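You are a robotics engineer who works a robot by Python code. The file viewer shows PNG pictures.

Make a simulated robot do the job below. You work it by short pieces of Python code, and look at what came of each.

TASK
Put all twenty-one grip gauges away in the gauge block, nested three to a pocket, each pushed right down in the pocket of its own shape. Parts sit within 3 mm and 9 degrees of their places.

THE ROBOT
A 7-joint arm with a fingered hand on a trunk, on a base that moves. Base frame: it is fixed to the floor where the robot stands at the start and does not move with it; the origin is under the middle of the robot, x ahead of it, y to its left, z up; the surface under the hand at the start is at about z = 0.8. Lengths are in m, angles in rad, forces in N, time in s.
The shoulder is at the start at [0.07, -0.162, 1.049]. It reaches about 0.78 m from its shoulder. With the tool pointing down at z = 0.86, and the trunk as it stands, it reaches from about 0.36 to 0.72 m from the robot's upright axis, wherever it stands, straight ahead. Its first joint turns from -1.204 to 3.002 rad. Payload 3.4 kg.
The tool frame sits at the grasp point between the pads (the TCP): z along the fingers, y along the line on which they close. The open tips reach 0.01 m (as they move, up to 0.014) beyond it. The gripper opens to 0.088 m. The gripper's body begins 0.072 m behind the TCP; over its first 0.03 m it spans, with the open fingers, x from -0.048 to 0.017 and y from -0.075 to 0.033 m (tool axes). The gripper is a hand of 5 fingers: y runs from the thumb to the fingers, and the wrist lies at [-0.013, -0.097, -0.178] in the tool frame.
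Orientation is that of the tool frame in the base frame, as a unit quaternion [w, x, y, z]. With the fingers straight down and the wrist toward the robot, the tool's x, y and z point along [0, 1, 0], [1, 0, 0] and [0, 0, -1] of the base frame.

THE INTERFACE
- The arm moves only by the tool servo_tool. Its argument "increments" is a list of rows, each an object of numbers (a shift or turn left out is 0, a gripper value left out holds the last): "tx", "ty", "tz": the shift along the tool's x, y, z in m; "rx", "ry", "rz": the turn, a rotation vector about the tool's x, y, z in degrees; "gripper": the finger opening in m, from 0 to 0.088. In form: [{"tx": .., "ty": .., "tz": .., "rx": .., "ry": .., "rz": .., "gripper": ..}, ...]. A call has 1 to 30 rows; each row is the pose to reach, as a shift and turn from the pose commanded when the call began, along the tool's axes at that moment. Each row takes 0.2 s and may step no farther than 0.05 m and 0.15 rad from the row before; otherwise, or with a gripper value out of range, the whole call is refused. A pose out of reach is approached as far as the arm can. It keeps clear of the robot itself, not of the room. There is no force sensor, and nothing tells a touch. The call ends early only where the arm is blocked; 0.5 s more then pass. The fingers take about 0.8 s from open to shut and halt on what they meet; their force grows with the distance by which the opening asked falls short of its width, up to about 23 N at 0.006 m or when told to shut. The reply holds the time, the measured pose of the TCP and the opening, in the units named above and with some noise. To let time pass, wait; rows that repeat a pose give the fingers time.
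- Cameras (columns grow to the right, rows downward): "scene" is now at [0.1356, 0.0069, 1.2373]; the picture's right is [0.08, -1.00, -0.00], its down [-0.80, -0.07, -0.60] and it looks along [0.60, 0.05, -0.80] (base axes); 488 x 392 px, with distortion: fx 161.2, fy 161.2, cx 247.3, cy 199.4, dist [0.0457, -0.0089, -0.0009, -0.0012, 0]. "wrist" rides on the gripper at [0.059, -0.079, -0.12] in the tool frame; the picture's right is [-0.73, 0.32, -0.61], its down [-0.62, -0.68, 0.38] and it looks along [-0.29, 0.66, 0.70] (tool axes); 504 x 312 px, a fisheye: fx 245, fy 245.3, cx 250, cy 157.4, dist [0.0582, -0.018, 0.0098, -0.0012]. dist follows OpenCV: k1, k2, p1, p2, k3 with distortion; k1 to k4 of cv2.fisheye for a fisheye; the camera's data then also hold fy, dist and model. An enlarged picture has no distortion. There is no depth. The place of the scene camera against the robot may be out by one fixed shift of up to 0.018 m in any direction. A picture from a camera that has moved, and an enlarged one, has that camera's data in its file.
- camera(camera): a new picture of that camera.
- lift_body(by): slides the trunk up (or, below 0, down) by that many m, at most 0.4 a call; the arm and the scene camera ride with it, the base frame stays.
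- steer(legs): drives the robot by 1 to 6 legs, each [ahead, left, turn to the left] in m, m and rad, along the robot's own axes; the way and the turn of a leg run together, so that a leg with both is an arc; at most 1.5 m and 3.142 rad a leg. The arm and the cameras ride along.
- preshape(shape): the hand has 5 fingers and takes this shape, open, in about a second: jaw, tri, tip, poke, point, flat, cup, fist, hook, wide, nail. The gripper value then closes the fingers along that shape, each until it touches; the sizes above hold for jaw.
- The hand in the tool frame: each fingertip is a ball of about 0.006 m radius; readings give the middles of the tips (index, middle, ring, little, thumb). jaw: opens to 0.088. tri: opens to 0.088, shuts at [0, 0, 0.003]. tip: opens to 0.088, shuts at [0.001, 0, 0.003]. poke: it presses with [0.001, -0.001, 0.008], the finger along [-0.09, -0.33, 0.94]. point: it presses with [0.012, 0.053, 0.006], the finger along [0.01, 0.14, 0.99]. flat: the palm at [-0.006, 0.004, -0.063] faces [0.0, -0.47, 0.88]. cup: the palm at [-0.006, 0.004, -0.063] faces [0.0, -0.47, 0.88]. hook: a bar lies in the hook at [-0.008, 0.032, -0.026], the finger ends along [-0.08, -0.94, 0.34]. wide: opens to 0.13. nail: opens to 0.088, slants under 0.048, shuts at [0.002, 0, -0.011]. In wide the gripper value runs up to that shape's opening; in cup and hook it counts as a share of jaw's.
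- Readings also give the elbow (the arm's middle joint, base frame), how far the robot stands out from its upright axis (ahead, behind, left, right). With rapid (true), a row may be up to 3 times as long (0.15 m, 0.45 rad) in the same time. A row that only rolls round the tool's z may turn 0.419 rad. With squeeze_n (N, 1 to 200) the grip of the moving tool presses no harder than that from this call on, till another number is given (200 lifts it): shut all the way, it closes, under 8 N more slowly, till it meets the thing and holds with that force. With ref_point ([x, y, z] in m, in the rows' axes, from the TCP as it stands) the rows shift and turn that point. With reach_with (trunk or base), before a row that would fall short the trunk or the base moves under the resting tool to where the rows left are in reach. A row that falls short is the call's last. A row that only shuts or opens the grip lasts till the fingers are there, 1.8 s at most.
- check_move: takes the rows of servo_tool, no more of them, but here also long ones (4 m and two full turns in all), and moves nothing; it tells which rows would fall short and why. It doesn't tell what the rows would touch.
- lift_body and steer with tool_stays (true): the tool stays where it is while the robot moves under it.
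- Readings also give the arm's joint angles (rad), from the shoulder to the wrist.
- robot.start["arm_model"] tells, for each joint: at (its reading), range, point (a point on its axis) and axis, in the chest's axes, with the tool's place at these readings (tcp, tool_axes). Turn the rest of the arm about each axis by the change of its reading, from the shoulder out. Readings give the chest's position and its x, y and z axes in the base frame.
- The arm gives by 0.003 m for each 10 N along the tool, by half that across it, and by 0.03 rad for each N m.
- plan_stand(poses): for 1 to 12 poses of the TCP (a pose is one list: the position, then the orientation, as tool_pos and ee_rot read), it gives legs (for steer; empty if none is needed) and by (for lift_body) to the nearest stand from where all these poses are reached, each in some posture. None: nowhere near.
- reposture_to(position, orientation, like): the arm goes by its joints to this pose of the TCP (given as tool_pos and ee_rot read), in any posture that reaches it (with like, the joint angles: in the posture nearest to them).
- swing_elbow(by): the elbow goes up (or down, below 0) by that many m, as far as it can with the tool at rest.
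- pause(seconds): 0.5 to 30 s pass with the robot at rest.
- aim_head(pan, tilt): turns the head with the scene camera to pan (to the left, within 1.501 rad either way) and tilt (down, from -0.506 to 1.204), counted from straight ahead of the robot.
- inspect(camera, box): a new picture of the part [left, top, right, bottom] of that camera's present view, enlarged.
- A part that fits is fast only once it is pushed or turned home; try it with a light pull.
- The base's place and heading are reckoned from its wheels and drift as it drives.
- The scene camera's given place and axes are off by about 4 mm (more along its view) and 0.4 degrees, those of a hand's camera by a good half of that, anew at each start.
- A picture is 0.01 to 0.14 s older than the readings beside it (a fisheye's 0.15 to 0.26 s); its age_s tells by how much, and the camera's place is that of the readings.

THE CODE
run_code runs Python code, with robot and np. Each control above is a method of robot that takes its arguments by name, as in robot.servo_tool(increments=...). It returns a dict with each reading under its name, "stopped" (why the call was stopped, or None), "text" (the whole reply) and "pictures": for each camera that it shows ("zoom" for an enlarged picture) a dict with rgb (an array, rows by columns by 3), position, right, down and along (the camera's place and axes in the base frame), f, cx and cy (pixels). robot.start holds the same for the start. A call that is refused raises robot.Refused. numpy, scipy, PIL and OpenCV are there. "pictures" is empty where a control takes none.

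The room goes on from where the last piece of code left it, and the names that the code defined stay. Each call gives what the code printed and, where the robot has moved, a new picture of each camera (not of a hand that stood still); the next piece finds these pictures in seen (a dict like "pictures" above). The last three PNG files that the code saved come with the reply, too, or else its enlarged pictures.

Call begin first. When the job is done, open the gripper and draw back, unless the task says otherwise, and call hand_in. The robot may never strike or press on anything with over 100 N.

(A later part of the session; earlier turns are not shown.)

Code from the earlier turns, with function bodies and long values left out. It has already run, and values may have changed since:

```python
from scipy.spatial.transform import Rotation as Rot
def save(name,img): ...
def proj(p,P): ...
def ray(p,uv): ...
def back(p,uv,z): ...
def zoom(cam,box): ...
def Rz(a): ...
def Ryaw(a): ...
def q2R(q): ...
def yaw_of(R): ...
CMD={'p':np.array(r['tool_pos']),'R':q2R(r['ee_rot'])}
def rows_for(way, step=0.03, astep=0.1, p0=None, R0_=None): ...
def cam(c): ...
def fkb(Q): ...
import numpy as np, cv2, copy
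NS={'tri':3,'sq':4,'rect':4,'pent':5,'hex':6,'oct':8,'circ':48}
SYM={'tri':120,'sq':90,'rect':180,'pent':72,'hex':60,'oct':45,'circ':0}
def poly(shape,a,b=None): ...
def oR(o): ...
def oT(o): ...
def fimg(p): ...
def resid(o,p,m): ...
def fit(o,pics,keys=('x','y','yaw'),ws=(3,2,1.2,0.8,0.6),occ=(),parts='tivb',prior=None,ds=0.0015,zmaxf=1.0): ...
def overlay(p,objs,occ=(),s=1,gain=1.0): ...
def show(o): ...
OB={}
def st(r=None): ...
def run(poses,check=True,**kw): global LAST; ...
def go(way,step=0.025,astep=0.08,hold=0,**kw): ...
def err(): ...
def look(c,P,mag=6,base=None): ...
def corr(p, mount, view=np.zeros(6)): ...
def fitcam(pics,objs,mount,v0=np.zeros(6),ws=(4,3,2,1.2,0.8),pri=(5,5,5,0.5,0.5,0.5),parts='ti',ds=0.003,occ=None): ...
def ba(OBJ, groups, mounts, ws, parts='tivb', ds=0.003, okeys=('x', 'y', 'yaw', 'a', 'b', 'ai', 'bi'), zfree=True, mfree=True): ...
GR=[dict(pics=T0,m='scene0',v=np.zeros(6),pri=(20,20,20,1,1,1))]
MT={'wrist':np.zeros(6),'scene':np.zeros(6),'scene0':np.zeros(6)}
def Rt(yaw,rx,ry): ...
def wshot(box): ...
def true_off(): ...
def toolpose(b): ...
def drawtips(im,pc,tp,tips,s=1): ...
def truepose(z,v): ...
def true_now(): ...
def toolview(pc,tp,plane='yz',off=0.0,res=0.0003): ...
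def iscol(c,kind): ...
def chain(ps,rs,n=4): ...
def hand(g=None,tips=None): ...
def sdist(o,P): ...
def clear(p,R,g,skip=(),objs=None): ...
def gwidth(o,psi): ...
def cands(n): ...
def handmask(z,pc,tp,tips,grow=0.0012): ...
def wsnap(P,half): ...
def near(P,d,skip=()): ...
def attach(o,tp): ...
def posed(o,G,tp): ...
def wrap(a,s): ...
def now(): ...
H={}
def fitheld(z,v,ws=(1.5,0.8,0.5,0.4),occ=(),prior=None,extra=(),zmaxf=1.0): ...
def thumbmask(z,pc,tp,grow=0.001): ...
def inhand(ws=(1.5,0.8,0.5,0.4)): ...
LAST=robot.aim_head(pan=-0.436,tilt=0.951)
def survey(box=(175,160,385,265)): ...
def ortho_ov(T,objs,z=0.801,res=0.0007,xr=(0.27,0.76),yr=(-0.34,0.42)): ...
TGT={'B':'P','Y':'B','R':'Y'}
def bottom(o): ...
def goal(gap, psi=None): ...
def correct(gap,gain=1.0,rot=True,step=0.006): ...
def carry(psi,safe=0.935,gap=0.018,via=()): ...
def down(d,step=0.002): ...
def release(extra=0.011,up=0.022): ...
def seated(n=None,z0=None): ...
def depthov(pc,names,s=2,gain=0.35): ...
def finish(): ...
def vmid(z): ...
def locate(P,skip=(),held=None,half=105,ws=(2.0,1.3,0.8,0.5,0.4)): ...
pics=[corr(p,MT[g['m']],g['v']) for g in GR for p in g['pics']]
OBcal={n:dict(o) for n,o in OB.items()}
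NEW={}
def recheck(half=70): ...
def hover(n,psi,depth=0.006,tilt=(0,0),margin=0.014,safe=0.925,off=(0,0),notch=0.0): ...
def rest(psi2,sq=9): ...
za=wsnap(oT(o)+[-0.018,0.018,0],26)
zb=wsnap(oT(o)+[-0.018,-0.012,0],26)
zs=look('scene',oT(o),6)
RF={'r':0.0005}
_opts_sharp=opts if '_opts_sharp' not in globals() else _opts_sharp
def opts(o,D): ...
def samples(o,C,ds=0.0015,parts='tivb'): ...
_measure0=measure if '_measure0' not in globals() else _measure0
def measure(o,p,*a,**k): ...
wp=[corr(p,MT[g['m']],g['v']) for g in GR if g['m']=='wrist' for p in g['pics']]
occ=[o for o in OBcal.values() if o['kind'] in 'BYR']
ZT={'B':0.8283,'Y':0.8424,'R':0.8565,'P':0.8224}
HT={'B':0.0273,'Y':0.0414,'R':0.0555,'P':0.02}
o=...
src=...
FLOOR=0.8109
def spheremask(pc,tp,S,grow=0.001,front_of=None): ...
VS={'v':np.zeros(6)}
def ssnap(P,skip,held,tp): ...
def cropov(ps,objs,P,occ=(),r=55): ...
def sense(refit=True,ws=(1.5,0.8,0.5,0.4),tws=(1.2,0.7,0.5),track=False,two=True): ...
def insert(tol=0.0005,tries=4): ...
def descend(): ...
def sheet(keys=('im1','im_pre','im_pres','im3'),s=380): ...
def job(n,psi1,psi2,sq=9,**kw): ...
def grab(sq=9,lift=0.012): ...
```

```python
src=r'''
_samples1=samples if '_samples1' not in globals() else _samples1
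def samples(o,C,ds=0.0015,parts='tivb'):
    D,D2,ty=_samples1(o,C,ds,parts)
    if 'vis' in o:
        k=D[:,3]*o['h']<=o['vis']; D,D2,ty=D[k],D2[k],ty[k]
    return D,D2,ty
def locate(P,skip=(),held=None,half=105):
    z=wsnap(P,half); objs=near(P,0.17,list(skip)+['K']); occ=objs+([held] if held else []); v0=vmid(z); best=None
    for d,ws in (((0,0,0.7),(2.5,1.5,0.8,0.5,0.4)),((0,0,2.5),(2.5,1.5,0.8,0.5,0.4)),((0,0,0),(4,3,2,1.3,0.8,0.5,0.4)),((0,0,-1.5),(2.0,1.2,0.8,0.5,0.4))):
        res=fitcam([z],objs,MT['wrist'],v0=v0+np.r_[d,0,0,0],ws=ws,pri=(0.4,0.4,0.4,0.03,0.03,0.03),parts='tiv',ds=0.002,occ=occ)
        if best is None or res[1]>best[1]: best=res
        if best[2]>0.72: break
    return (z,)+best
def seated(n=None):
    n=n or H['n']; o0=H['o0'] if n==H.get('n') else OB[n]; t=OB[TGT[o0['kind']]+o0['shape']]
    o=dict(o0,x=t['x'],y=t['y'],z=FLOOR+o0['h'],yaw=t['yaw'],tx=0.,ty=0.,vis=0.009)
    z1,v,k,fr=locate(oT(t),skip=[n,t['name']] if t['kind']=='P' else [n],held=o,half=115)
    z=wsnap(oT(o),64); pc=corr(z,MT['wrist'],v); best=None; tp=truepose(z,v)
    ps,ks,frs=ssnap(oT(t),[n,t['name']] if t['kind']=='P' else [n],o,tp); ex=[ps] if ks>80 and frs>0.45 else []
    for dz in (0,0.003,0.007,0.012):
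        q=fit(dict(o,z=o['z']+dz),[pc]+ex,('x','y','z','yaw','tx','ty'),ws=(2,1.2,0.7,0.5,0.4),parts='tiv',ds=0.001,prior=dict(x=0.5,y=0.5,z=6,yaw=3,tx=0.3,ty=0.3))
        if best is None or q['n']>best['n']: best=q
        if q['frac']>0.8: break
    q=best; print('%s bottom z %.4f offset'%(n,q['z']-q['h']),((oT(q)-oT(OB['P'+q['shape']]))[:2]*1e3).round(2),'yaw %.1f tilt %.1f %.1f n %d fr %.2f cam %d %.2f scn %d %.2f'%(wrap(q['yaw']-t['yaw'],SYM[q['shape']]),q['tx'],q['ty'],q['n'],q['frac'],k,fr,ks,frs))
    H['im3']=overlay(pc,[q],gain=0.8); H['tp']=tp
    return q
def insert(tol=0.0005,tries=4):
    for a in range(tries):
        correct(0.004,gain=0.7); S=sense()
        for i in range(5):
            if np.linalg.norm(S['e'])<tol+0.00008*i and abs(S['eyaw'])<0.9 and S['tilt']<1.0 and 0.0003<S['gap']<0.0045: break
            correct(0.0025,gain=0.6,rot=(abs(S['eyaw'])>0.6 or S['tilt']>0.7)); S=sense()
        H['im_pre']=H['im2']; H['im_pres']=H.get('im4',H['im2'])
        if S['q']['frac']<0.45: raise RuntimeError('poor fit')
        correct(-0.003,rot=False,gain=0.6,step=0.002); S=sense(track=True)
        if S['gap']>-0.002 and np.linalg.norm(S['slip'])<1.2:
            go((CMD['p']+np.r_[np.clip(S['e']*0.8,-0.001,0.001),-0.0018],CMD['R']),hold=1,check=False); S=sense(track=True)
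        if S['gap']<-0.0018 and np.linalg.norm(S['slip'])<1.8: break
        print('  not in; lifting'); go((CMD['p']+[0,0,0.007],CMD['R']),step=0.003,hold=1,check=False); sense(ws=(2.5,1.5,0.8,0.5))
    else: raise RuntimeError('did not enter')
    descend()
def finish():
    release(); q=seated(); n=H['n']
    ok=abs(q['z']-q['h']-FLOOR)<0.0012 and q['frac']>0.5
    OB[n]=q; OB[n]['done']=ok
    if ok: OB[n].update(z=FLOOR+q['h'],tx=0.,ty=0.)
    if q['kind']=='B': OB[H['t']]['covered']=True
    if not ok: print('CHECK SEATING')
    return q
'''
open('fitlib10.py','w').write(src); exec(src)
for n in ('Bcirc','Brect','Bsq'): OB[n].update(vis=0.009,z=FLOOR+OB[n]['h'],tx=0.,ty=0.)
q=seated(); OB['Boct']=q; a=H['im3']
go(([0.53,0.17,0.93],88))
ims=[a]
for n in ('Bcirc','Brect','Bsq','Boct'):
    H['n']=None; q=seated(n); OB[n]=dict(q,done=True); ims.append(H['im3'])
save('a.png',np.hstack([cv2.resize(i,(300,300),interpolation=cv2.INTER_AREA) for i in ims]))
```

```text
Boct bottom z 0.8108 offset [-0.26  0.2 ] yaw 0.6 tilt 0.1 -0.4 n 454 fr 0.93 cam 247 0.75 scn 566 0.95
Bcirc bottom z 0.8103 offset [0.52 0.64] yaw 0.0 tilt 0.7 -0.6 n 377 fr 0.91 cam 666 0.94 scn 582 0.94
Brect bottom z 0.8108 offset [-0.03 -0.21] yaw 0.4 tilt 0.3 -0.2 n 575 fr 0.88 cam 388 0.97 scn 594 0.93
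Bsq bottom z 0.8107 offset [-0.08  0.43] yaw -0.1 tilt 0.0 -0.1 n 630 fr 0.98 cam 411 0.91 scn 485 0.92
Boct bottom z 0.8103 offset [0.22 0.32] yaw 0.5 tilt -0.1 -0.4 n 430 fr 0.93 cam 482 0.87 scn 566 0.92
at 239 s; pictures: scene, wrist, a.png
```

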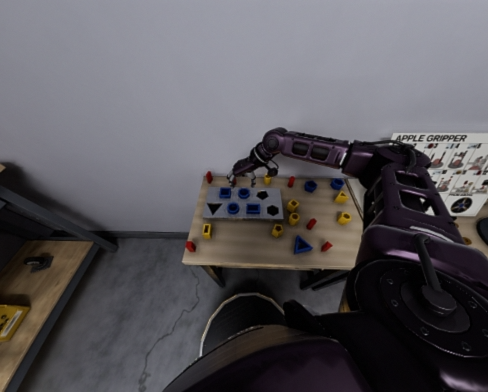

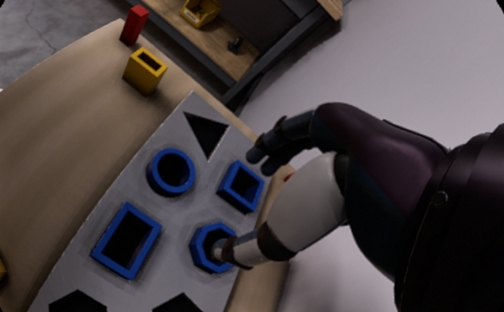

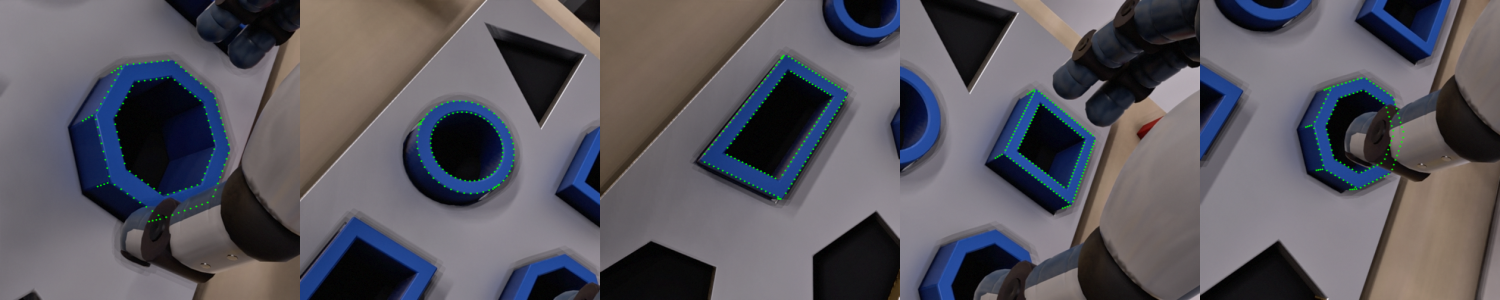

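```python
FLOOR=0.8107
for n in ('Bcirc','Brect','Bsq','Boct'): OB[n].update(vis=0.009,z=FLOOR+OB[n]['h'],tx=0.,ty=0.)
OB['Bcirc']['x']-=0.0002; OB['Bcirc']['y']-=0.0002
try:
    hover('Btri',73.4); q=grab(8)
except RuntimeError as e: print('ERR',e)
st(); sheet(('im0','im1'),504)
```

```text
clear [(11.0, 'Rtri'), (14.8, 'table'), (28.3, 'Ypent')]
hand err [-1.2  0.8  0.8] part off [ 0.6  0.  -0.6] -0.1 n 280 fr 0.96
hand err [ 1.4  1.4 -1. ] part off [ 0.5 -0.4  0.3] -0.2 n 269 fr 0.92
width 53.1 expected 57.5 [[7.4, 31.3, 3.0], [-6.9, 31.5, 3.7], [0.2, -33.9, 2.4]]
in hand [ 0.38  7.93 -6.35] shift [ 0.38 -1.63 -3.35] rot [-3.8  4.4 -0.6] n 14 fr 0.04 rms 0.10 {'x': 0.34, 'y': 0.23, 'z': 0.55, 'yaw': 0.33, 'tx': 0.84, 'ty': 0.4}
t 249.1 tool [0.3414, -0.0527, 0.84] yaw 73.4 tilt [-0.2  0.1] g 0.024 q [0.927, 1.819, -1.902, 2.204, 1.92, -0.169, -1.087] elb [0.2261, -0.2782, 1.22] chz 1.1989
at 249 s; pictures: scene, wrist, a.png
```

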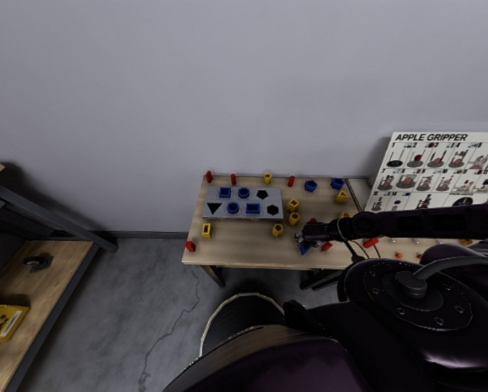

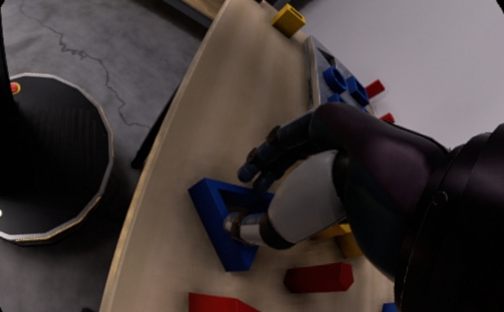

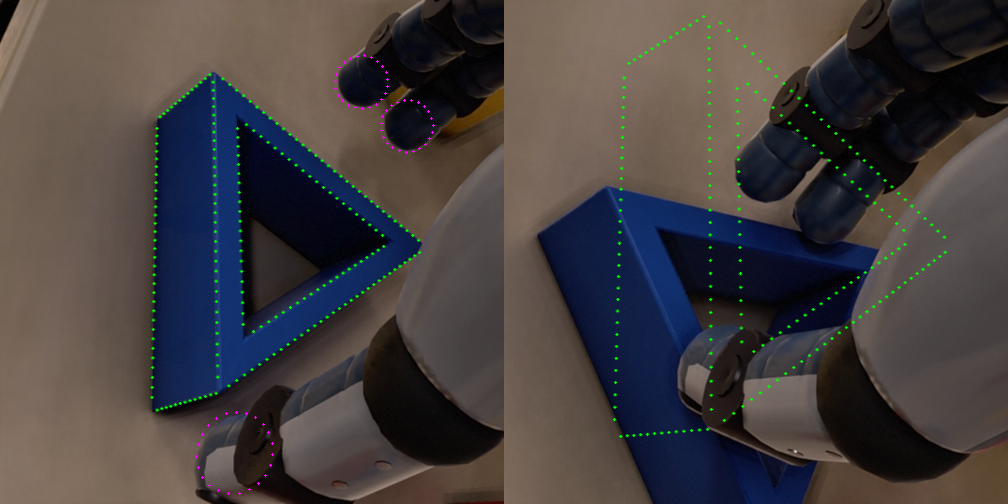

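```python
LAST=robot.pause(seconds=1.0); print(LAST['gripper_width'],LAST['fingertips'])
go((CMD['p']+[0,0,0.006],CMD['R']),step=0.003,check=False); print(LAST['gripper_width'])
a=cam('wrist')['rgb']
go((CMD['p']+[0,0,0.03],CMD['R']),step=0.008,check=False)
go((CMD['p'],CMD['R'],0.075),check=False,hold=1); st()
def refind(n,half=100,rad=0.024,extra=()):
    o=OB[n]; z1,v,k,fr=locate(oT(o),skip=[n],half=130); z=wsnap(oT(o),half); pc=corr(z,MT['wrist'],v); print('cam',k,round(fr,2))
    # start from the colour blob, then search yaw
    best=None; occ=near(oT(o),0.12,[n,'K'])
    m=iscol(fimg(pc),o['kind'])&z['m1']
    cands=[]
    V=poly(o['shape'],o['a'],o.get('b'))
    for dx in np.arange(-rad,rad+1e-6,0.003):
        for dy in np.arange(-rad,rad+1e-6,0.003):
            for yw in (np.arange(0,SYM[o['shape']],8.) if o['shape']!='circ' else [0.]):
                W=V@Rz(yw)[:2,:2].T+[o['x']+dx,o['y']+dy]
                uv=proj(pc,np.r_[np.c_[W,np.full(len(W),o['z'])],np.c_[W,np.full(len(W),o['z']-o['h'])]])/4
                im=np.zeros((126,126),np.uint8); cv2.fillConvexPoly(im,cv2.convexHull(np.round(uv).astype(np.int32)),1)
                im=im.astype(bool)&z['m1'][2::4,2::4]; mm=m[2::4,2::4]
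                cands.append(((im&mm).sum()-0.4*(im&~mm).sum(),dx,dy,yw))
    cands.sort(reverse=True)
    for s,dx,dy,yw in cands[:12]:
        q=fit(dict(o,x=o['x']+dx,y=o['y']+dy,yaw=yw),[pc],('x','y','yaw'),ws=(3,2,1.2,0.8,0.5),occ=occ)
        if best is None or q['n']>best['n']: best=q
    show(best); H['im0']=overlay(pc,[best],gain=0.8); return best
q=refind('Btri'); save('a.png',H['im0'])
```

```text
0.0 [[0.007, 0.001, 0.003], [-0.0081, 0.0008, 0.0034], [-0.0205, -0.0065, -0.0501], [-0.0305, -0.0062, -0.0547], [0.0002, -0.0043, 0.0017]]
0.0
t 254.2 tool [0.3385, -0.0502, 0.875] yaw 73.4 tilt [-0.2  0.1] g 0.0768 q [0.901, 1.916, -1.778, 2.292, 1.873, -0.255, -0.991] elb [0.2048, -0.2807, 1.242] chz 1.1989  
cam 211 0.91
Btri    xyz 0.3497 -0.0566 0.8283 yaw   99.8 a 19.15 ai 13.20 h 27.30 | n 218 fr 0.92 rms 0.12
at 254 s; pictures: scene, wrist, a.png
```

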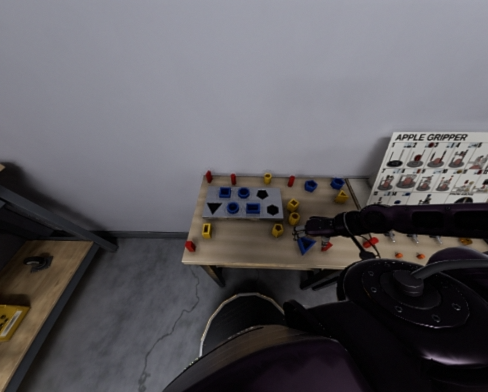

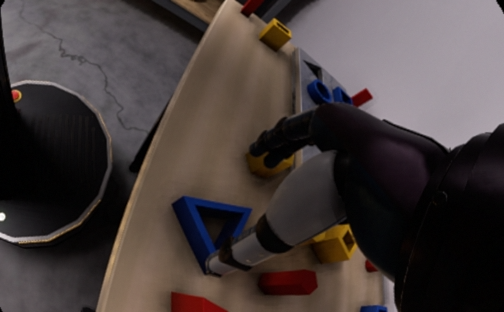

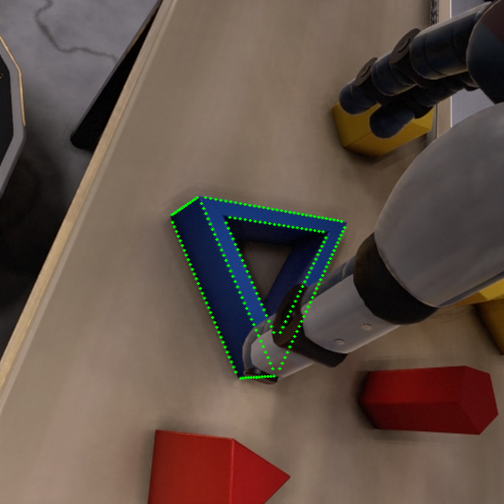

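```python
OB['Btri']=q; cands('Btri')
try:
    hover('Btri',39.8,notch=0.005,margin=0.016); st()
    c=H['c']-H['e']*[0.8,0.8,0.5]; R=H['R']
    go((c,R,H['g']),step=0.008,hold=1,check=False); recheck(); a=H['im0']
    go((c,R,0.0),squeeze_n=6,hold=2,check=False)
    for i in range(3):
        print(LAST['gripper_width'],[(np.array(LAST['fingertips'][k])*1e3).round(1).tolist() for k in (0,1,4)]); LAST=robot.pause(seconds=0.7)
    H['G']=attach(OB['Btri'],(H['c'],R)); inhand(ws=(3,2,1.2,0.7,0.5,0.4))
except RuntimeError as e: print('ERR',e)
st(); sheet(('im0','im1'),504)
```

```text
Btri  | -20 flat 14 table | 40 notch 14 table | 100 flat 6 Rtri
clear [(14.8, 'table'), (26.0, 'Yoct'), (26.0, 'Rtri')]
hand err [-2.4  1.9  0.7] part off [ 1.7 -1.4  0.3] -2.3 n 263 fr 0.90
hand err [-0.   0.9  0. ] part off [ 1.6 -0.6  0.2] -0.0 n 196 fr 0.89
t 259.1 tool [0.3577, -0.0521, 0.8435] yaw 42.4 tilt [-0.   0.3] g 0.0686 q [1.573, 1.981, -2.429, 2.334, 0.473, -0.396, 0.614] elb [0.1645, -0.2905, 1.1782] chz 1.2009  
hand err [0.7 0.  1.4] part off [-0.1 -0.7 -1.6] 0.1 n 188 fr 0.89
0.0455 [[6.5, 30.6, 3.6], [-7.9, 20.1, 3.8], [0.3, -34.1, 3.5]]
0.0441 [[8.7, 31.7, 3.2], [-7.1, 16.1, 4.1], [-0.8, -33.5, 3.1]]
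0.0424 [[7.6, 32.8, 3.3], [-7.0, 16.1, 2.9], [1.1, -33.1, 1.7]]
in hand [ 3.56 -9.72 -4.32] shift [ 3.56 -2.64 -1.32] rot [ 0.   0.3 -1.1] n 261 fr 0.93 rms 0.10 {'x': 0.06, 'y': 0.02, 'z': 0.09, 'yaw': 0.04, 'tx': 0.13, 'ty': 0.11}
t 263.9 tool [0.3558, -0.0542, 0.8249] yaw 42.4 tilt [-0.   0.3] g 0.0419 q [1.648, 1.957, -2.555, 2.285, 0.351, -0.368, 0.703] elb [0.1685, -0.2883, 1.1671] chz 1.2014
at 264 s; pictures: scene, wrist, a.png
```

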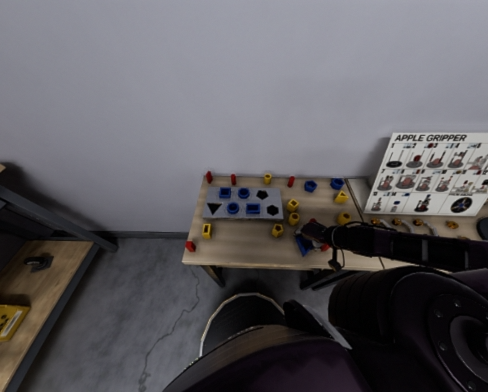

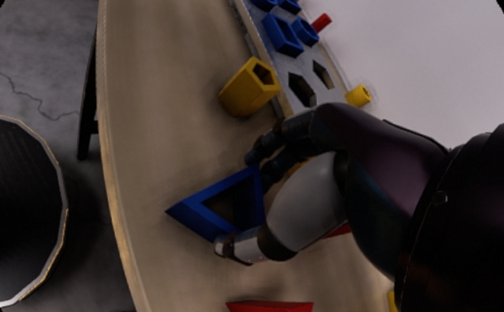

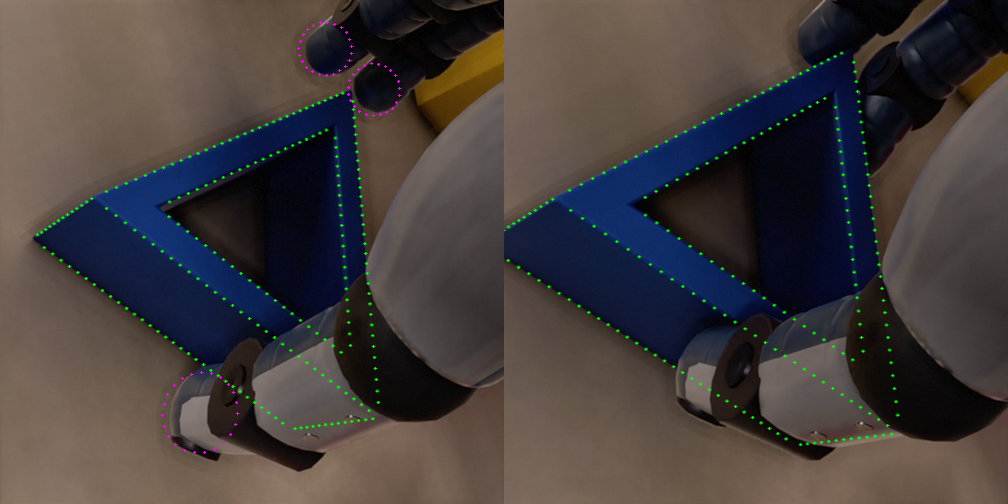

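```python
go((CMD['p'],CMD['R'],0.07),hold=3,check=False,squeeze_n=14)
go((CMD['p']+[0,0,0.025],CMD['R']),step=0.008,hold=1,check=False); print(err())
def resync(force=False):
    e,a=err()
    if force or np.linalg.norm(a)>0.7: CMD['R']=q2R(LAST['ee_rot']); print('resync rot',a)
    if force or np.linalg.norm(e)>4: CMD['p']=np.array(LAST['tool_pos']); print('resync pos',e)
resync()
q=refind('Btri',rad=0.006); OB['Btri']=q
def hover(n,psi,depth=0.006,tilt=(0,0),margin=0.014,safe=0.925,off=(0,0),notch=0.0,direct=False):
    o=OB[n]; lo,hi=gwidth(o,psi); R=Rt(psi,*tilt); u=np.array([np.cos(np.radians(psi)),np.sin(np.radians(psi)),0]); w=np.array([-u[1],u[0],0])
    hi-=notch
    c=oT(o)+u*((lo+hi)/2+off[1])+w*off[0]-[0,0,depth]-R[:,2]*0.003; g=min(0.088,hi-lo+margin)
    H.clear(); H.update(n=n,R=R,c=c,g=g,w=hi-lo,psi=psi,o0=dict(o),depth=depth)
    cl=clear(c,R,g,skip=[n]); print('clear',[(round(d*1000,1),k) for d,k in cl[:3]])
    if cl[0][0]<0.002: raise RuntimeError('too tight')
    H['e']=np.zeros(3)
    if not direct:
        way=[]
        if CMD['p'][2]<safe-0.002: way.append(([*CMD['p'][:2],safe],CMD['R']))
        way+=[([c[0],c[1],safe],R,g)]
        go(way); resync(); recheck(80)
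    go((c+[0,0,depth+0.013]-H['e']*[0.4,0.4,0],R,g),step=0.012,hold=1); resync()
    return recheck()
def tips(): return [(np.array(LAST['fingertips'][k])*1e3).round(1).tolist() for k in (0,1,4)]
def lower(tol=0.0006):
    R=H['R']; c=H['c']-H['e']*[0.8,0.8,0.5]
    go((c,R,H['g']),step=0.008,hold=1,check=False)
    for i in range(4):
        recheck(); d=CMD['p']+H['e']-H['c']; dt=R.T@d
        if abs(dt[0])<tol and abs(dt[1])<0.0013 and abs(dt[2])<0.0016: break
        go((CMD['p']-d*[0.65,0.65,0.5],R),hold=1,check=False)
    print('off in tool axes',(dt*1e3).round(1))
try:
    hover('Btri',q['yaw']-60,notch=0.005,margin=0.016,direct=True); lower(); st()
    for g in (0.054,0.048,0.0435):
        go((CMD['p'],CMD['R'],g),hold=2,check=False); print(g,LAST['gripper_width'],tips())
    for i in range(3):
        LAST=robot.pause(seconds=1.0); print(LAST['gripper_width'],tips())
    H['G']=attach(OB['Btri'],(H['c'],H['R'])); inhand(ws=(3,2,1.2,0.7,0.5,0.4))
except RuntimeError as e: print('ERR',e)
st(); sheet(('im0','im1'),504)
```

```text
(array([ 0.2, -2.2, -2.2]), array([0.15, 0.06, 2.55]))
resync rot [0.15 0.06 2.55]
cam 232 0.92
Btri    xyz 0.3456 -0.0576 0.8283 yaw  104.4 a 19.15 ai 13.20 h 27.30 | n 202 fr 0.88 rms 0.08
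clear [(14.8, 'table'), (23.6, 'Rtri'), (29.7, 'Rpent')]
hand err [ 1.3  0.  -0.9] part off [-0.  -1.7  0.9] 0.4 n 194 fr 0.91
hand err [ 0.5 -0.7 -0.5] part off [ 0.1 -0.8 -0.6] -0.2 n 170 fr 0.85
off in tool axes [-0.1 -0.9  0. ]
t 268.3 tool [0.3497, -0.0547, 0.8254] yaw 44.1 tilt [-0.  -0.1] g 0.068 q [1.606, 1.951, -2.531, 2.292, 0.344, -0.353, 0.689] elb [0.1688, -0.2872, 1.1731] chz 1.2015  
0.054 0.0556 [[6.9, 32.9, 2.4], [-7.9, 33.4, 2.9], [0.6, -33.8, 3.3]]
0.048 0.0454 [[6.2, 29.1, 3.7], [-8.1, 28.1, 2.9], [0.2, -30.5, 3.3]]
0.0435 0.0442 [[8.4, 27.8, 3.3], [-7.9, 28.6, 4.0], [0.2, -30.5, 3.3]]
0.0441 [[8.3, 28.1, 4.2], [-8.8, 27.8, 4.1], [-0.7, -29.2, 2.7]]
0.0441 [[8.3, 28.1, 4.2], [-8.8, 27.8, 4.1], [-0.5, -30.0, 1.6]]
0.0441 [[8.3, 28.1, 4.2], [-7.6, 28.5, 3.3], [-0.7, -28.7, 3.2]]
in hand [-0.01 -5.26 -3.08] shift [-0.01  1.81 -0.08] rot [ 0.1 -0.   0.8] n 257 fr 0.81 rms 0.10 {'x': 0.05, 'y': 0.02, 'z': 0.08, 'yaw': 0.05, 'tx': 0.09, 'ty': 0.09}
t 275.8 tool [0.3497, -0.0547, 0.8255] yaw 44.1 tilt [-0.  -0.1] g 0.0441 q [1.606, 1.951, -2.531, 2.292, 0.344, -0.353, 0.689] elb [0.1688, -0.2872, 1.1731] chz 1.2015
at 276 s; pictures: scene, wrist, a.png
```

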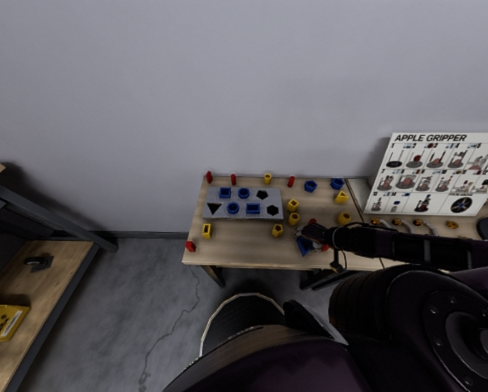

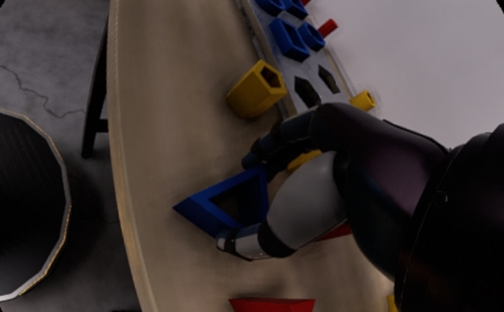

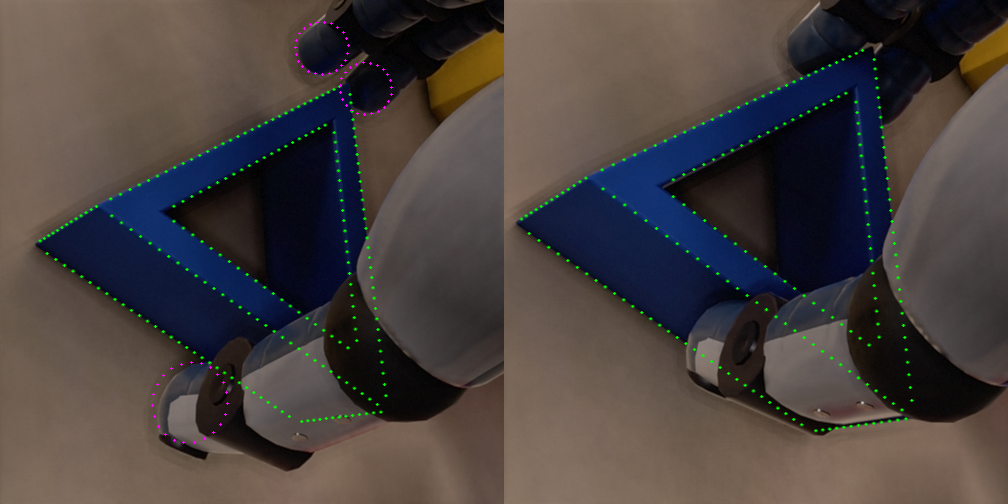

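```python
go((CMD['p'],CMD['R'],0.040),hold=2,check=False); print(LAST['gripper_width'],tips()); inhand()
go((CMD['p']+[0,0,0.006],CMD['R']),step=0.003,hold=1,check=False); print(LAST['gripper_width'],tips()); inhand(ws=(3,2,1.2,0.7,0.5,0.4))
LAST=robot.pause(seconds=3); print(LAST['gripper_width'],tips()); inhand(ws=(3,2,1.2,0.7,0.5,0.4))
st(); sheet(('im1',),504)
```

```text
0.0422 [[7.7, 27.0, 2.8], [-7.8, 27.1, 3.1], [-0.7, -28.7, 3.2]]
in hand [-0.1  -4.91 -3.43] shift [-0.1   0.35 -0.35] rot [0.3 0.  0.4] n 278 fr 0.89 rms 0.09 {'x': 0.05, 'y': 0.02, 'z': 0.08, 'yaw': 0.04, 'tx': 0.09, 'ty': 0.09}
0.0423 [[7.7, 27.0, 2.8], [-7.8, 27.1, 3.1], [0.1, -28.5, 3.0]]
in hand [-0.19 -5.05 -3.52] shift [-0.09 -0.14 -0.09] rot [-0.6 -0.4 -0.7] n 256 fr 0.82 rms 0.10 {'x': 0.05, 'y': 0.02, 'z': 0.08, 'yaw': 0.05, 'tx': 0.09, 'ty': 0.09}
0.0424 [[7.7, 27.0, 2.8], [-7.8, 27.1, 3.1], [0.5, -28.7, 2.3]]
in hand [ 0.35 -5.14 -3.61] shift [ 0.54 -0.09 -0.09] rot [0.2 0.5 1.1] n 274 fr 0.87 rms 0.09 {'x': 0.05, 'y': 0.02, 'z': 0.08, 'yaw': 0.04, 'tx': 0.09, 'ty': 0.08}
t 280.9 tool [0.35, -0.0534, 0.8306] yaw 44.1 tilt [-0.  -0.1] g 0.0424 q [1.571, 1.955, -2.489, 2.307, 0.363, -0.356, 0.681] elb [0.1691, -0.2934, 1.1795] chz 1.2014
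at 281 s; pictures: scene, wrist, a.png
```

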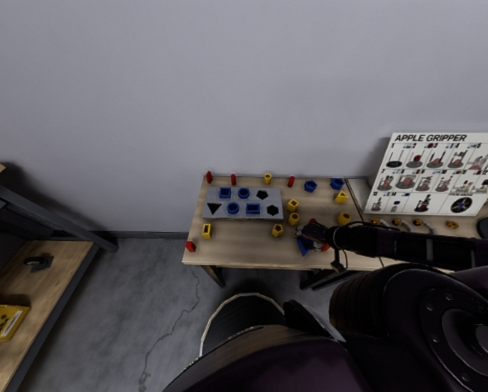

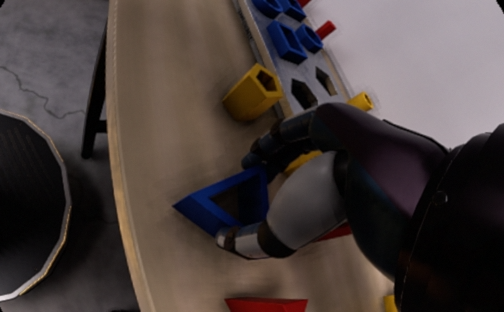

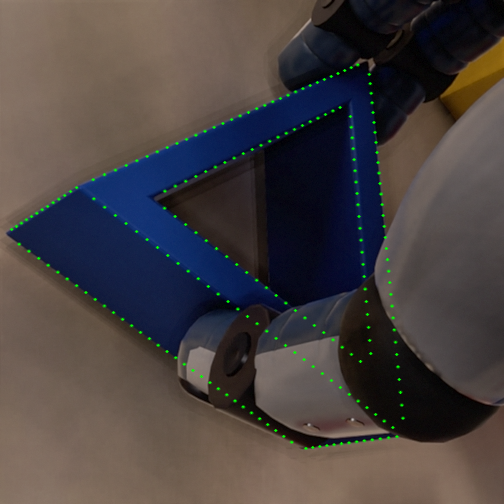

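```python
def carry(psi,safe=0.935,gap=0.018,via=()):
    o=H['o0']; H['t']=TGT[o['kind']]+o['shape']
    p,R=goal(gap,psi); print('place yaw %.1f'%yaw_of(R),'clear',[(round(d*1000,1),k) for d,k in clear(goal(FLOOR-OB[H['t']]['z'],psi)[0],R,H['w']+0.01,skip=[H['n'],'K'])[:3]])
    go(([*CMD['p'][:2],safe],CMD['R']),step=0.02)
    go(list(via)+[([p[0],p[1],safe],R)],step=0.025,astep=0.08); resync()
    inhand(ws=(3,2,1.2,0.7,0.5,0.4))
    if H['qh']['frac']<0.45: raise RuntimeError('poor in-hand fit')
    p,R=goal(gap); go((p,R),step=0.012,hold=1); resync()
    return sense(ws=(2.5,1.5,0.8,0.5,0.4))
def inhand(ws=(1.5,0.8,0.5,0.4)):
    o=posed(H['o0'],H['G'],now()); z=wsnap(oT(o)-[0,0,o['h']*0.4],64 if o['kind']=='B' else 56)
    q,pc,tp=fitheld(z,np.zeros(6),ws); G=attach(q,tp)
    print('in hand',(G[0]*1e3).round(1),'shift',((G[0]-H['G'][0])*1e3).round(1),'rot',np.degrees(Rot.from_matrix(G[1]@H['G'][1].T).as_rotvec()).round(1),'n',q['n'],'fr %.2f'%q['frac'],'w %.1f'%(LAST['gripper_width']*1e3))
    if q['frac']>0.35: H['G']=G
    H['im1']=overlay(pc,[q],gain=0.8); H['z']=z; H['qh']=q
    return q
def place(psi2,**kw):
    try:
        carry(psi2,safe=0.945,**kw); insert(); finish(); sheet()
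    except RuntimeError as e:
        print('ERR',e); sheet(('im0','im1','im2','im4'))
    st()
place(58.8)
```

```text
place yaw 60.4 clear [(20.2, 'Bcirc'), (23.9, 'table'), (32.6, 'Bsq')]
ERR reach: would fall short: row 6 (row 6: joint 4 at its end (1 is at the shoulder); short by 0.01 m and 0.0 rad; the last pose is in reach with the trunk moved by 0.05 m; with reach_with the robot looks for a place from which the rows are in reach)
fingertips at the last pose, as now bent (base frame): [[0.364, -0.029, 0.941], [0.375, -0.041, 0.941], [0.362, -0.072, 0.999], [0.368, -0.079, 1.003], [0.329, -0.073, 0.942]]
t 280.9 tool [0.35, -0.0534, 0.8306] yaw 44.1 tilt [-0.  -0.1] g 0.0424 q [1.571, 1.955, -2.489, 2.307, 0.363, -0.356, 0.681] elb [0.1691, -0.2934, 1.1795] chz 1.2014
at 281 s; pictures: scene, wrist, a.png
```

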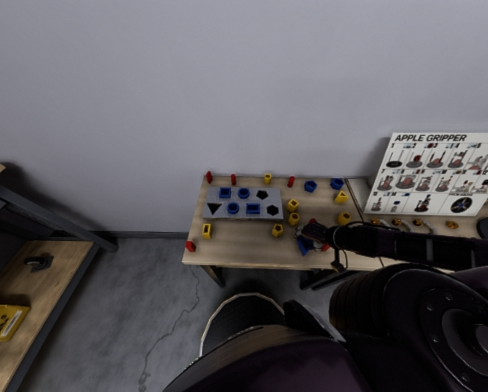

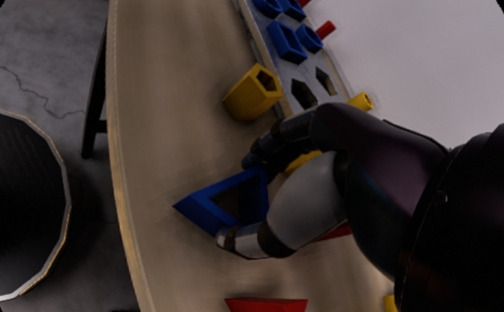

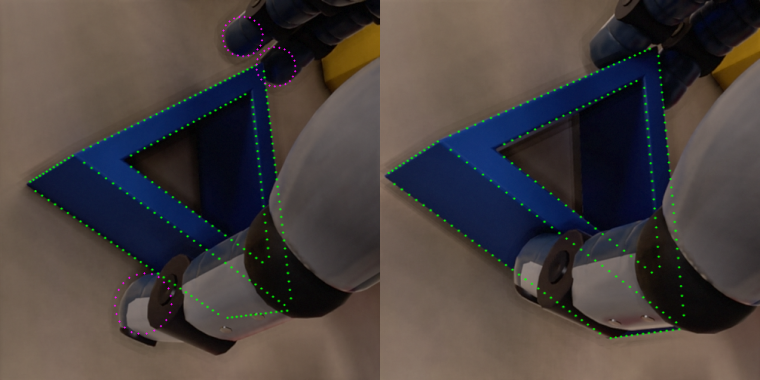

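```python
go(([*CMD['p'][:2],0.90],CMD['R']),step=0.015)
go(([0.44,0.02,0.935],Ryaw(55)),step=0.02); resync(); st()
place(58.8)
```

```text
t 284.5 tool [0.44, 0.0169, 0.9336] yaw 54.6 tilt [0.3 0.1] g 0.0421 q [1.065, 1.716, -1.492, 2.306, 1.183, -0.572, 0.225] elb [0.2552, -0.2693, 1.2117] chz 1.2015  
place yaw 60.4 clear [(20.2, 'Bcirc'), (23.9, 'table'), (32.6, 'Bsq')]
resync rot [-0.    0.57 -0.55]
resync pos [ 3.9 -0.4 -1.9]
in hand [ 0.2 -5.3 -3.8] shift [-0.1 -0.2 -0.2] rot [0.1 0.5 0.1] n 265 fr 0.85 w 42.1
  e [0.2 1.4] gap 18.0 yaw -1.0 tilt 0.7 -0.1 slip [-0.4 -0.3 -0. ] [-0.3  0.4 -1. ] cam 192 0.84 held 279 0.89 scn 354 0.89 h0 9.00 tgt [-0.3 -0. ] dz 0.0
  e [0.7 0.8] gap 6.8 yaw -0.6 tilt 0.0 0.0 slip [-0.   0.1  0.2] [ 0.  -0.1 -0. ] cam 149 0.73 held 281 0.90 scn 330 0.86 h0 9.00 tgt [-0.1 -0.1] dz 3.0
  e [0.2 0.7] gap 2.0 yaw -0.5 tilt -0.2 -0.1 slip [-0.  0.  0.] [-0.  -0.1  0. ] cam 137 0.76 held 280 0.90 scn 317 0.85 h0 9.00 tgt [-0.1 -0.4] dz 2.5
  e [ 0.3 -0. ] gap 1.5 yaw -0.6 tilt -0.1 0.1 slip [ 0.  -0.  -0.1] [-0.   0.2 -0. ] cam 123 0.75 held 285 0.90 scn 311 0.84 h4 0.01 tgt [-0.2 -0.3] dz 1.5
T e [-1.5  0. ] gap -3.4 yaw 0.1 tilt 0.0 0.2 slip [0.2 0.1 0.1] [0.  0.1 0.6] cam 155 0.77 held 229 0.87 scn 314 0.84 h0 9.00  dz 1.1
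T e [-1. -0.] gap -8.3 yaw -0.1 tilt 0.0 0.0 slip [ 0.2 -0.  -0. ] [-0.  -0.   0.3] cam 155 0.85 held 229 0.88 scn 307 0.84 h6 0.50  dz 1.1
T e [-0.3  0.2] gap -12.0 yaw 0.1 tilt 0.0 -0.1 slip [0.1 0.2 0.1] [ 0.  -0.1  0.5] cam 128 0.73 held 228 0.89 scn 302 0.83 h10 0.39  dz 1.3
Btri bottom z 0.8113 offset [-1.23  0.05] yaw -0.1 tilt 0.1 -0.3 n 257 fr 0.96 cam 127 0.75 scn 318 0.83
t 298.8 tool [0.5055, 0.2916, 0.8561] yaw 60.0 tilt [ 0.8 -0.7] g 0.0659 q [1.105, 0.714, -1.492, 1.735, 0.819, -0.852, 0.597] elb [0.4142, -0.0497, 1.0868] chz 1.2019
at 299 s; pictures: scene, wrist, a.png
```

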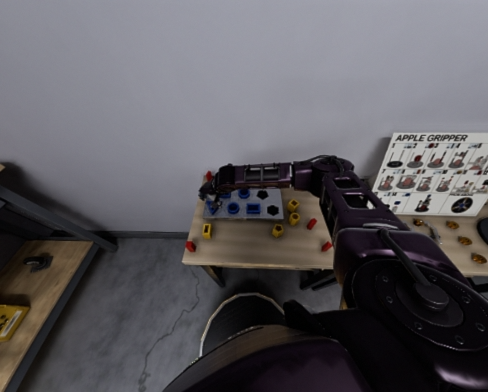

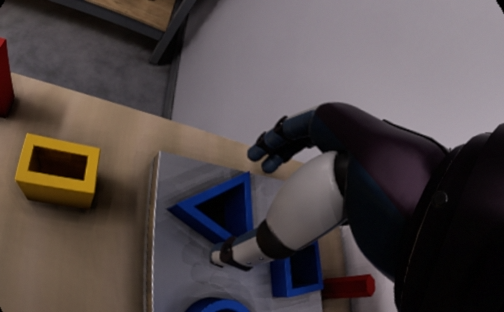

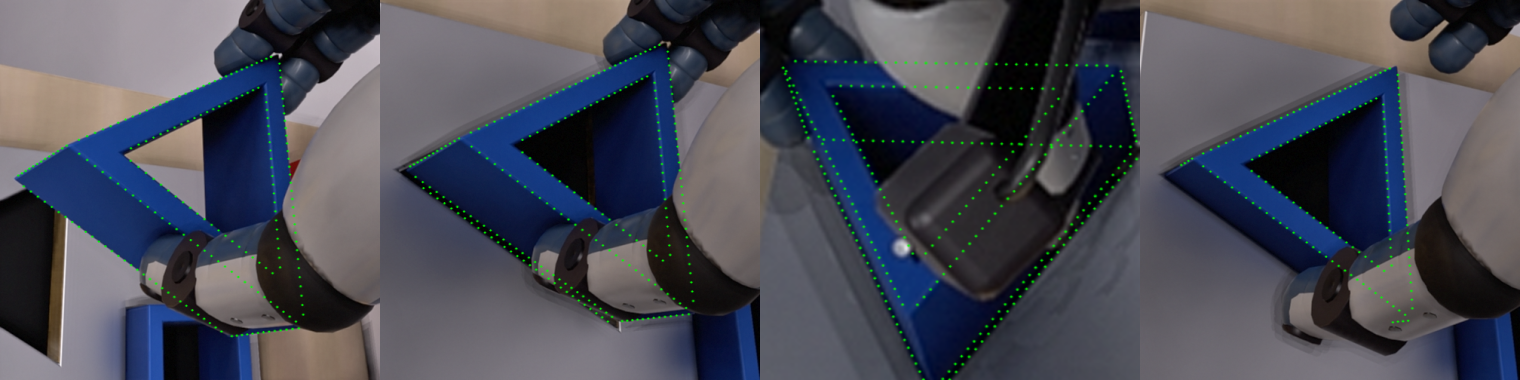

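```python
go(([*CMD['p'][:2],0.94],CMD['R']),step=0.02)
z=zoom('scene',[345,120,467,218]); pc=corr(z,MT['scene'])
p0=corr(robot.start['pictures']['scene'],MT['scene0'],GR[0]['v'])
save('a.png',np.hstack([overlay(pc,[],s=1.5),cv2.resize(p0['rgb'][70:217,330:447],None,fx=4,fy=4,interpolation=cv2.INTER_CUBIC)]))
```

```text
at 300 s; pictures: scene, wrist, a.png
```

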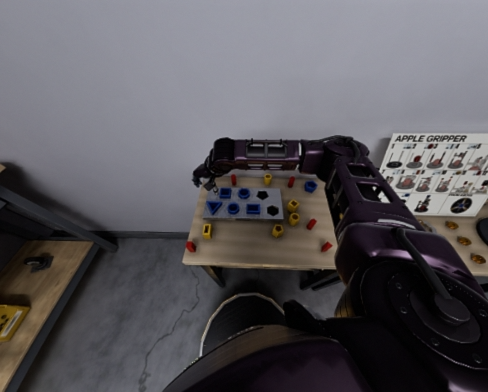

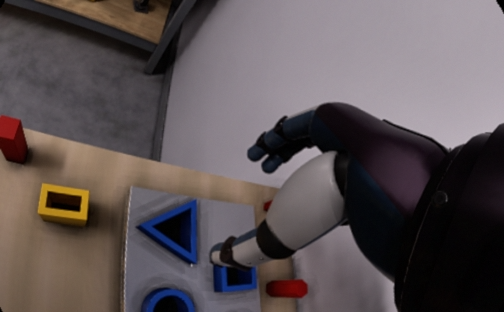

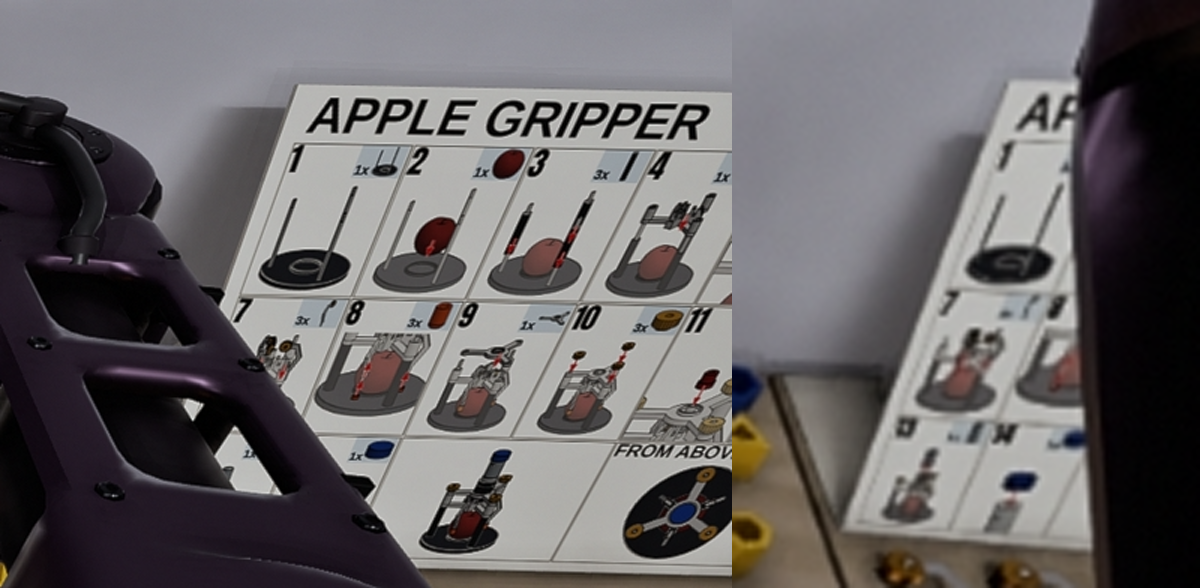

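```python
def tri2(prs):
    A=np.zeros((3,3));b=np.zeros(3)
    for p,uv in prs:
        d=ray(p,[uv])[0]; M=np.eye(3)-np.outer(d,d); A+=M; b+=M@p['position']
    return np.linalg.solve(A,b)
PT_=tri2([(pc,(297/1.5,85/1.5)),(p0,(330+(1008-732)/4-0.4,70+82/4-0.4))]); PB_=back(p0,[[330+(842-732)/4-0.4,70+530/4-0.4]],0.805)[0]
print(PT_,PB_)
def clear(p,R,g,skip=(),objs=None):
    S=hand(g); P=S[:,:3]@R.T+p; out=[(float((0.70+0.021*P[:,1]-P[:,0]-S[:,3]).min()),'wall'),(float((P[:,2]-S[:,3]-0.801).min()),'table')]
    u=PT_-PB_; L=np.linalg.norm(u); u=u/L; d=P-PB_; s=np.clip(d@u,0,L); d=d-s[:,None]*u; d[:,1]=np.maximum(d[:,1],0)
    out.append((float((np.linalg.norm(d,axis=1)-S[:,3]).min()),'poster'))
    for o in (objs or OB.values()):
        if o['kind']=='P' or o['name'] in skip or (o['kind']!='K' and np.hypot(o['x']-p[0],o['y']-p[1])>0.17): continue
        out.append((float((sdist(o,P)-S[:,3]).min()),o['name']))
    out.sort(); return out
def grab(short=0.007,lift=0.008,sq=14):
    lower(); R=H['R']; w=H['w']
    for g in (w+0.002,w-short):
        go((CMD['p'],R,g),hold=2,check=False,squeeze_n=sq)
    print('width %.1f of %.1f'%(LAST['gripper_width']*1e3,w*1e3),tips())
    H['G']=attach(OB[H['n']],(CMD['p']+H['e'],R))
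    go((CMD['p']+[0,0,lift],R),step=0.003,hold=1,check=False)
    q=inhand(ws=(3,2,1.2,0.7,0.5,0.4))
    if q['frac']<0.45: raise RuntimeError('poor in-hand fit')
    return q
def pick(n,psi,short=0.007,**kw):
    try:
        hover(n,psi,**kw); grab(short); ok=True
    except RuntimeError as e:
        print('ERR',e); ok=False
    sheet(('im0','im1'),440); st(); return ok
cands('Bpent'); cands('Bhex')
pick('Bpent',46.4,notch=0.0042,margin=0.016)
```

```text
[ 0.63441651 -0.32205849  1.06720155] [ 0.48933066 -0.32239631  0.805     ]
Bpent  | -26 notch 14 table | 10 flat 14 table | 46 notch 14 table | 82 flat 14 table | 118 notch -29 wall
Bhex  | -13  3 wall | 47  -40 poster | 107  -29 wall
clear [(14.8, 'table'), (20.4, 'wall'), (33.4, 'Roct')]
resync rot [ 0.34 -0.38  0.53]
resync pos [ 4.8 -1.3 -0.4]
hand err [-1.8  1.9  0.9] part off [ 0.4 -1.2  0. ] 0.2 n 259 fr 0.98
resync pos [-4.4  0.6  2.5]
hand err [-0.   0.8 -0.2] part off [ 0.2 -0.4  0.7] 0.0 n 207 fr 0.94
hand err [-0.3  0.6  0.4] part off [ 0.2 -1.3 -1.3] 0.0 n 175 fr 0.88
off in tool axes [ 0.1 -0.3 -0.5]
width 41.0 of 46.4 [[8.1, 27.1, 4.0], [-8.1, 27.4, 3.8], [1.7, -28.1, 3.7]]
in hand [-0.1 -1.  -4. ] shift [ 0.1 -0.7 -1.5] rot [ 0.5 -0.1  0.5] n 239 fr 0.88 w 41.1
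t 311.7 tool [0.6239, -0.1369, 0.8327] yaw 46.0 tilt [ 0.3 -0.1] g 0.0411 q [0.773, 1.316, -1.262, 1.04, 2.32, -0.653, -1.138] elb [0.3326, -0.2125, 1.1315] chz 1.2022
at 312 s; pictures: scene, wrist, a.png
```

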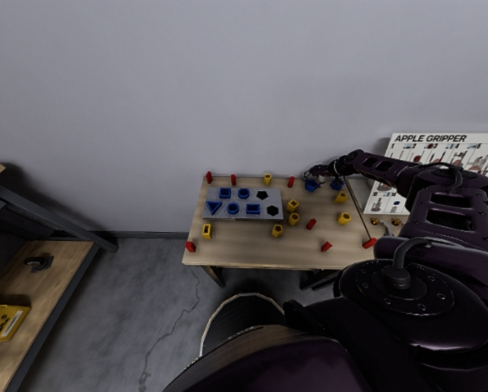

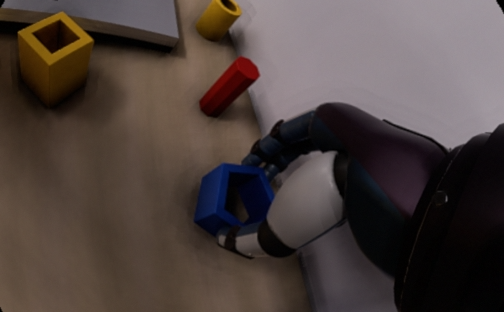

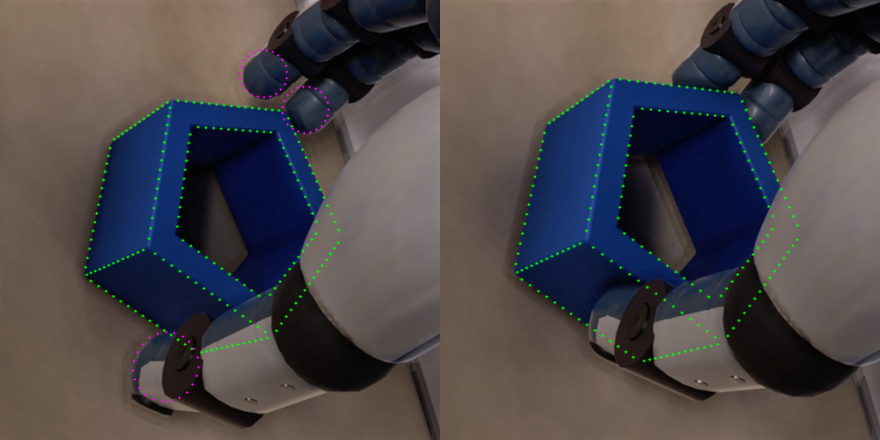

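```python
def resync(force=False):
    e,a=err()
    if force or np.linalg.norm(a)>1.0: CMD['R']=q2R(LAST['ee_rot']); print('resync rot',a)
    if force or np.linalg.norm(e)>7: CMD['p']=np.array(LAST['tool_pos']); print('resync pos',e)
def go(way,step=0.025,astep=0.08,hold=0,minclear=0.002,**kw):
    if not isinstance(way,list): way=[way]
    way=[(np.array(w[0],float),Ryaw(w[1]) if np.isscalar(w[1]) else w[1],w[2] if len(w)>2 else None) for w in way]
    ps=rows_for(way,step,astep)
    if kw.get('check',True):
        g=LAST['gripper_width']+0.002
        for p,R,gg in ps:
            c=clear(p,R,max(g,gg or 0) if p is ps[0][0] else (gg or g),skip=[H.get('n'),H.get('t')])[0]
            if c[0]<minclear: raise RuntimeError('path too close: %s at %s'%(c,p))
    ps+=[ps[-1]]*hold
    return run(ps,**kw)
place(106.8)
```

```text
place yaw 107.3 clear [(7.2, 'Boct'), (23.7, 'table'), (32.5, 'Brect')]
in hand [-0.1 -1.1 -3.6] shift [-0.1 -0.2  0.4] rot [-0.8  1.2  0.6] n 221 fr 0.79 w 41.1
  e [-0.3  0.5] gap 15.9 yaw -1.1 tilt -0.5 0.3 slip [0.4 0.2 0.2] [ 0.3  0.4 -1.5] cam 287 0.74 held 378 0.61 scn 711 0.87 h261 0.15 tgt [ 0.1 -0.2] dz -1.9
  e [-0.6  0.3] gap 3.3 yaw 0.8 tilt -0.0 -0.8 slip [-0.4 -0.4 -0.6] [ 0.1 -0.6  0.8] cam 229 0.70 held 523 0.87 scn 679 0.88 h260 0.14 tgt [-0.1 -0.2] dz -3.1
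  e [-0.3  0.5] gap 2.4 yaw -0.1 tilt 0.1 0.3 slip [0.  0.1 0.2] [-0.2  0.3 -0.2] cam 236 0.75 held 491 0.82 scn 683 0.85 h258 0.13 tgt [-0.2  0.1] dz -3.1
  e [-0.1  0.3] gap 2.8 yaw -0.2 tilt 0.0 0.2 slip [-0.1  0.1  0.2] [ 0.1 -0.2 -0. ] cam 227 0.73 held 516 0.86 scn 684 0.87 h259 0.16 tgt [-0.3 -0.2] dz -2.6
T e [-1.  -0.5] gap -2.5 yaw -0.2 tilt -0.0 0.4 slip [ 0.1 -0.1 -0.2] [0.1 0.3 0.1] cam 211 0.66 held 401 0.84 scn 662 0.84 h249 0.15  dz -2.3
T e [0.1 0.1] gap -6.9 yaw 0.0 tilt -0.1 0.1 slip [ 0.2 -0.5 -0.6] [ 0.2 -0.2  0.2] cam 198 0.71 held 386 0.85 scn 643 0.83 h234 0.14  dz -2.1
T e [-0.4  0.1] gap -10.9 yaw -0.0 tilt 0.1 -0.0 slip [ 0.5 -0.2 -0.4] [ 0.1 -0.1  0.2] cam 192 0.72 held 307 0.69 scn 653 0.85 h227 0.09  dz -0.8
Bpent bottom z 0.8107 offset [ 0.69 -0.48] yaw -0.0 tilt -0.1 -0.7 n 455 fr 0.91 cam 242 0.75 scn 659 0.87
t 326.9 tool [0.5675, 0.0857, 0.8548] yaw 107.2 tilt [0.8 0.3] g 0.0583 q [1.005, 0.997, -1.258, 1.22, 2.009, -1.14, -1.457] elb [0.3861, -0.1317, 1.1065] chz 1.2031
at 327 s; pictures: scene, wrist, a.png
```

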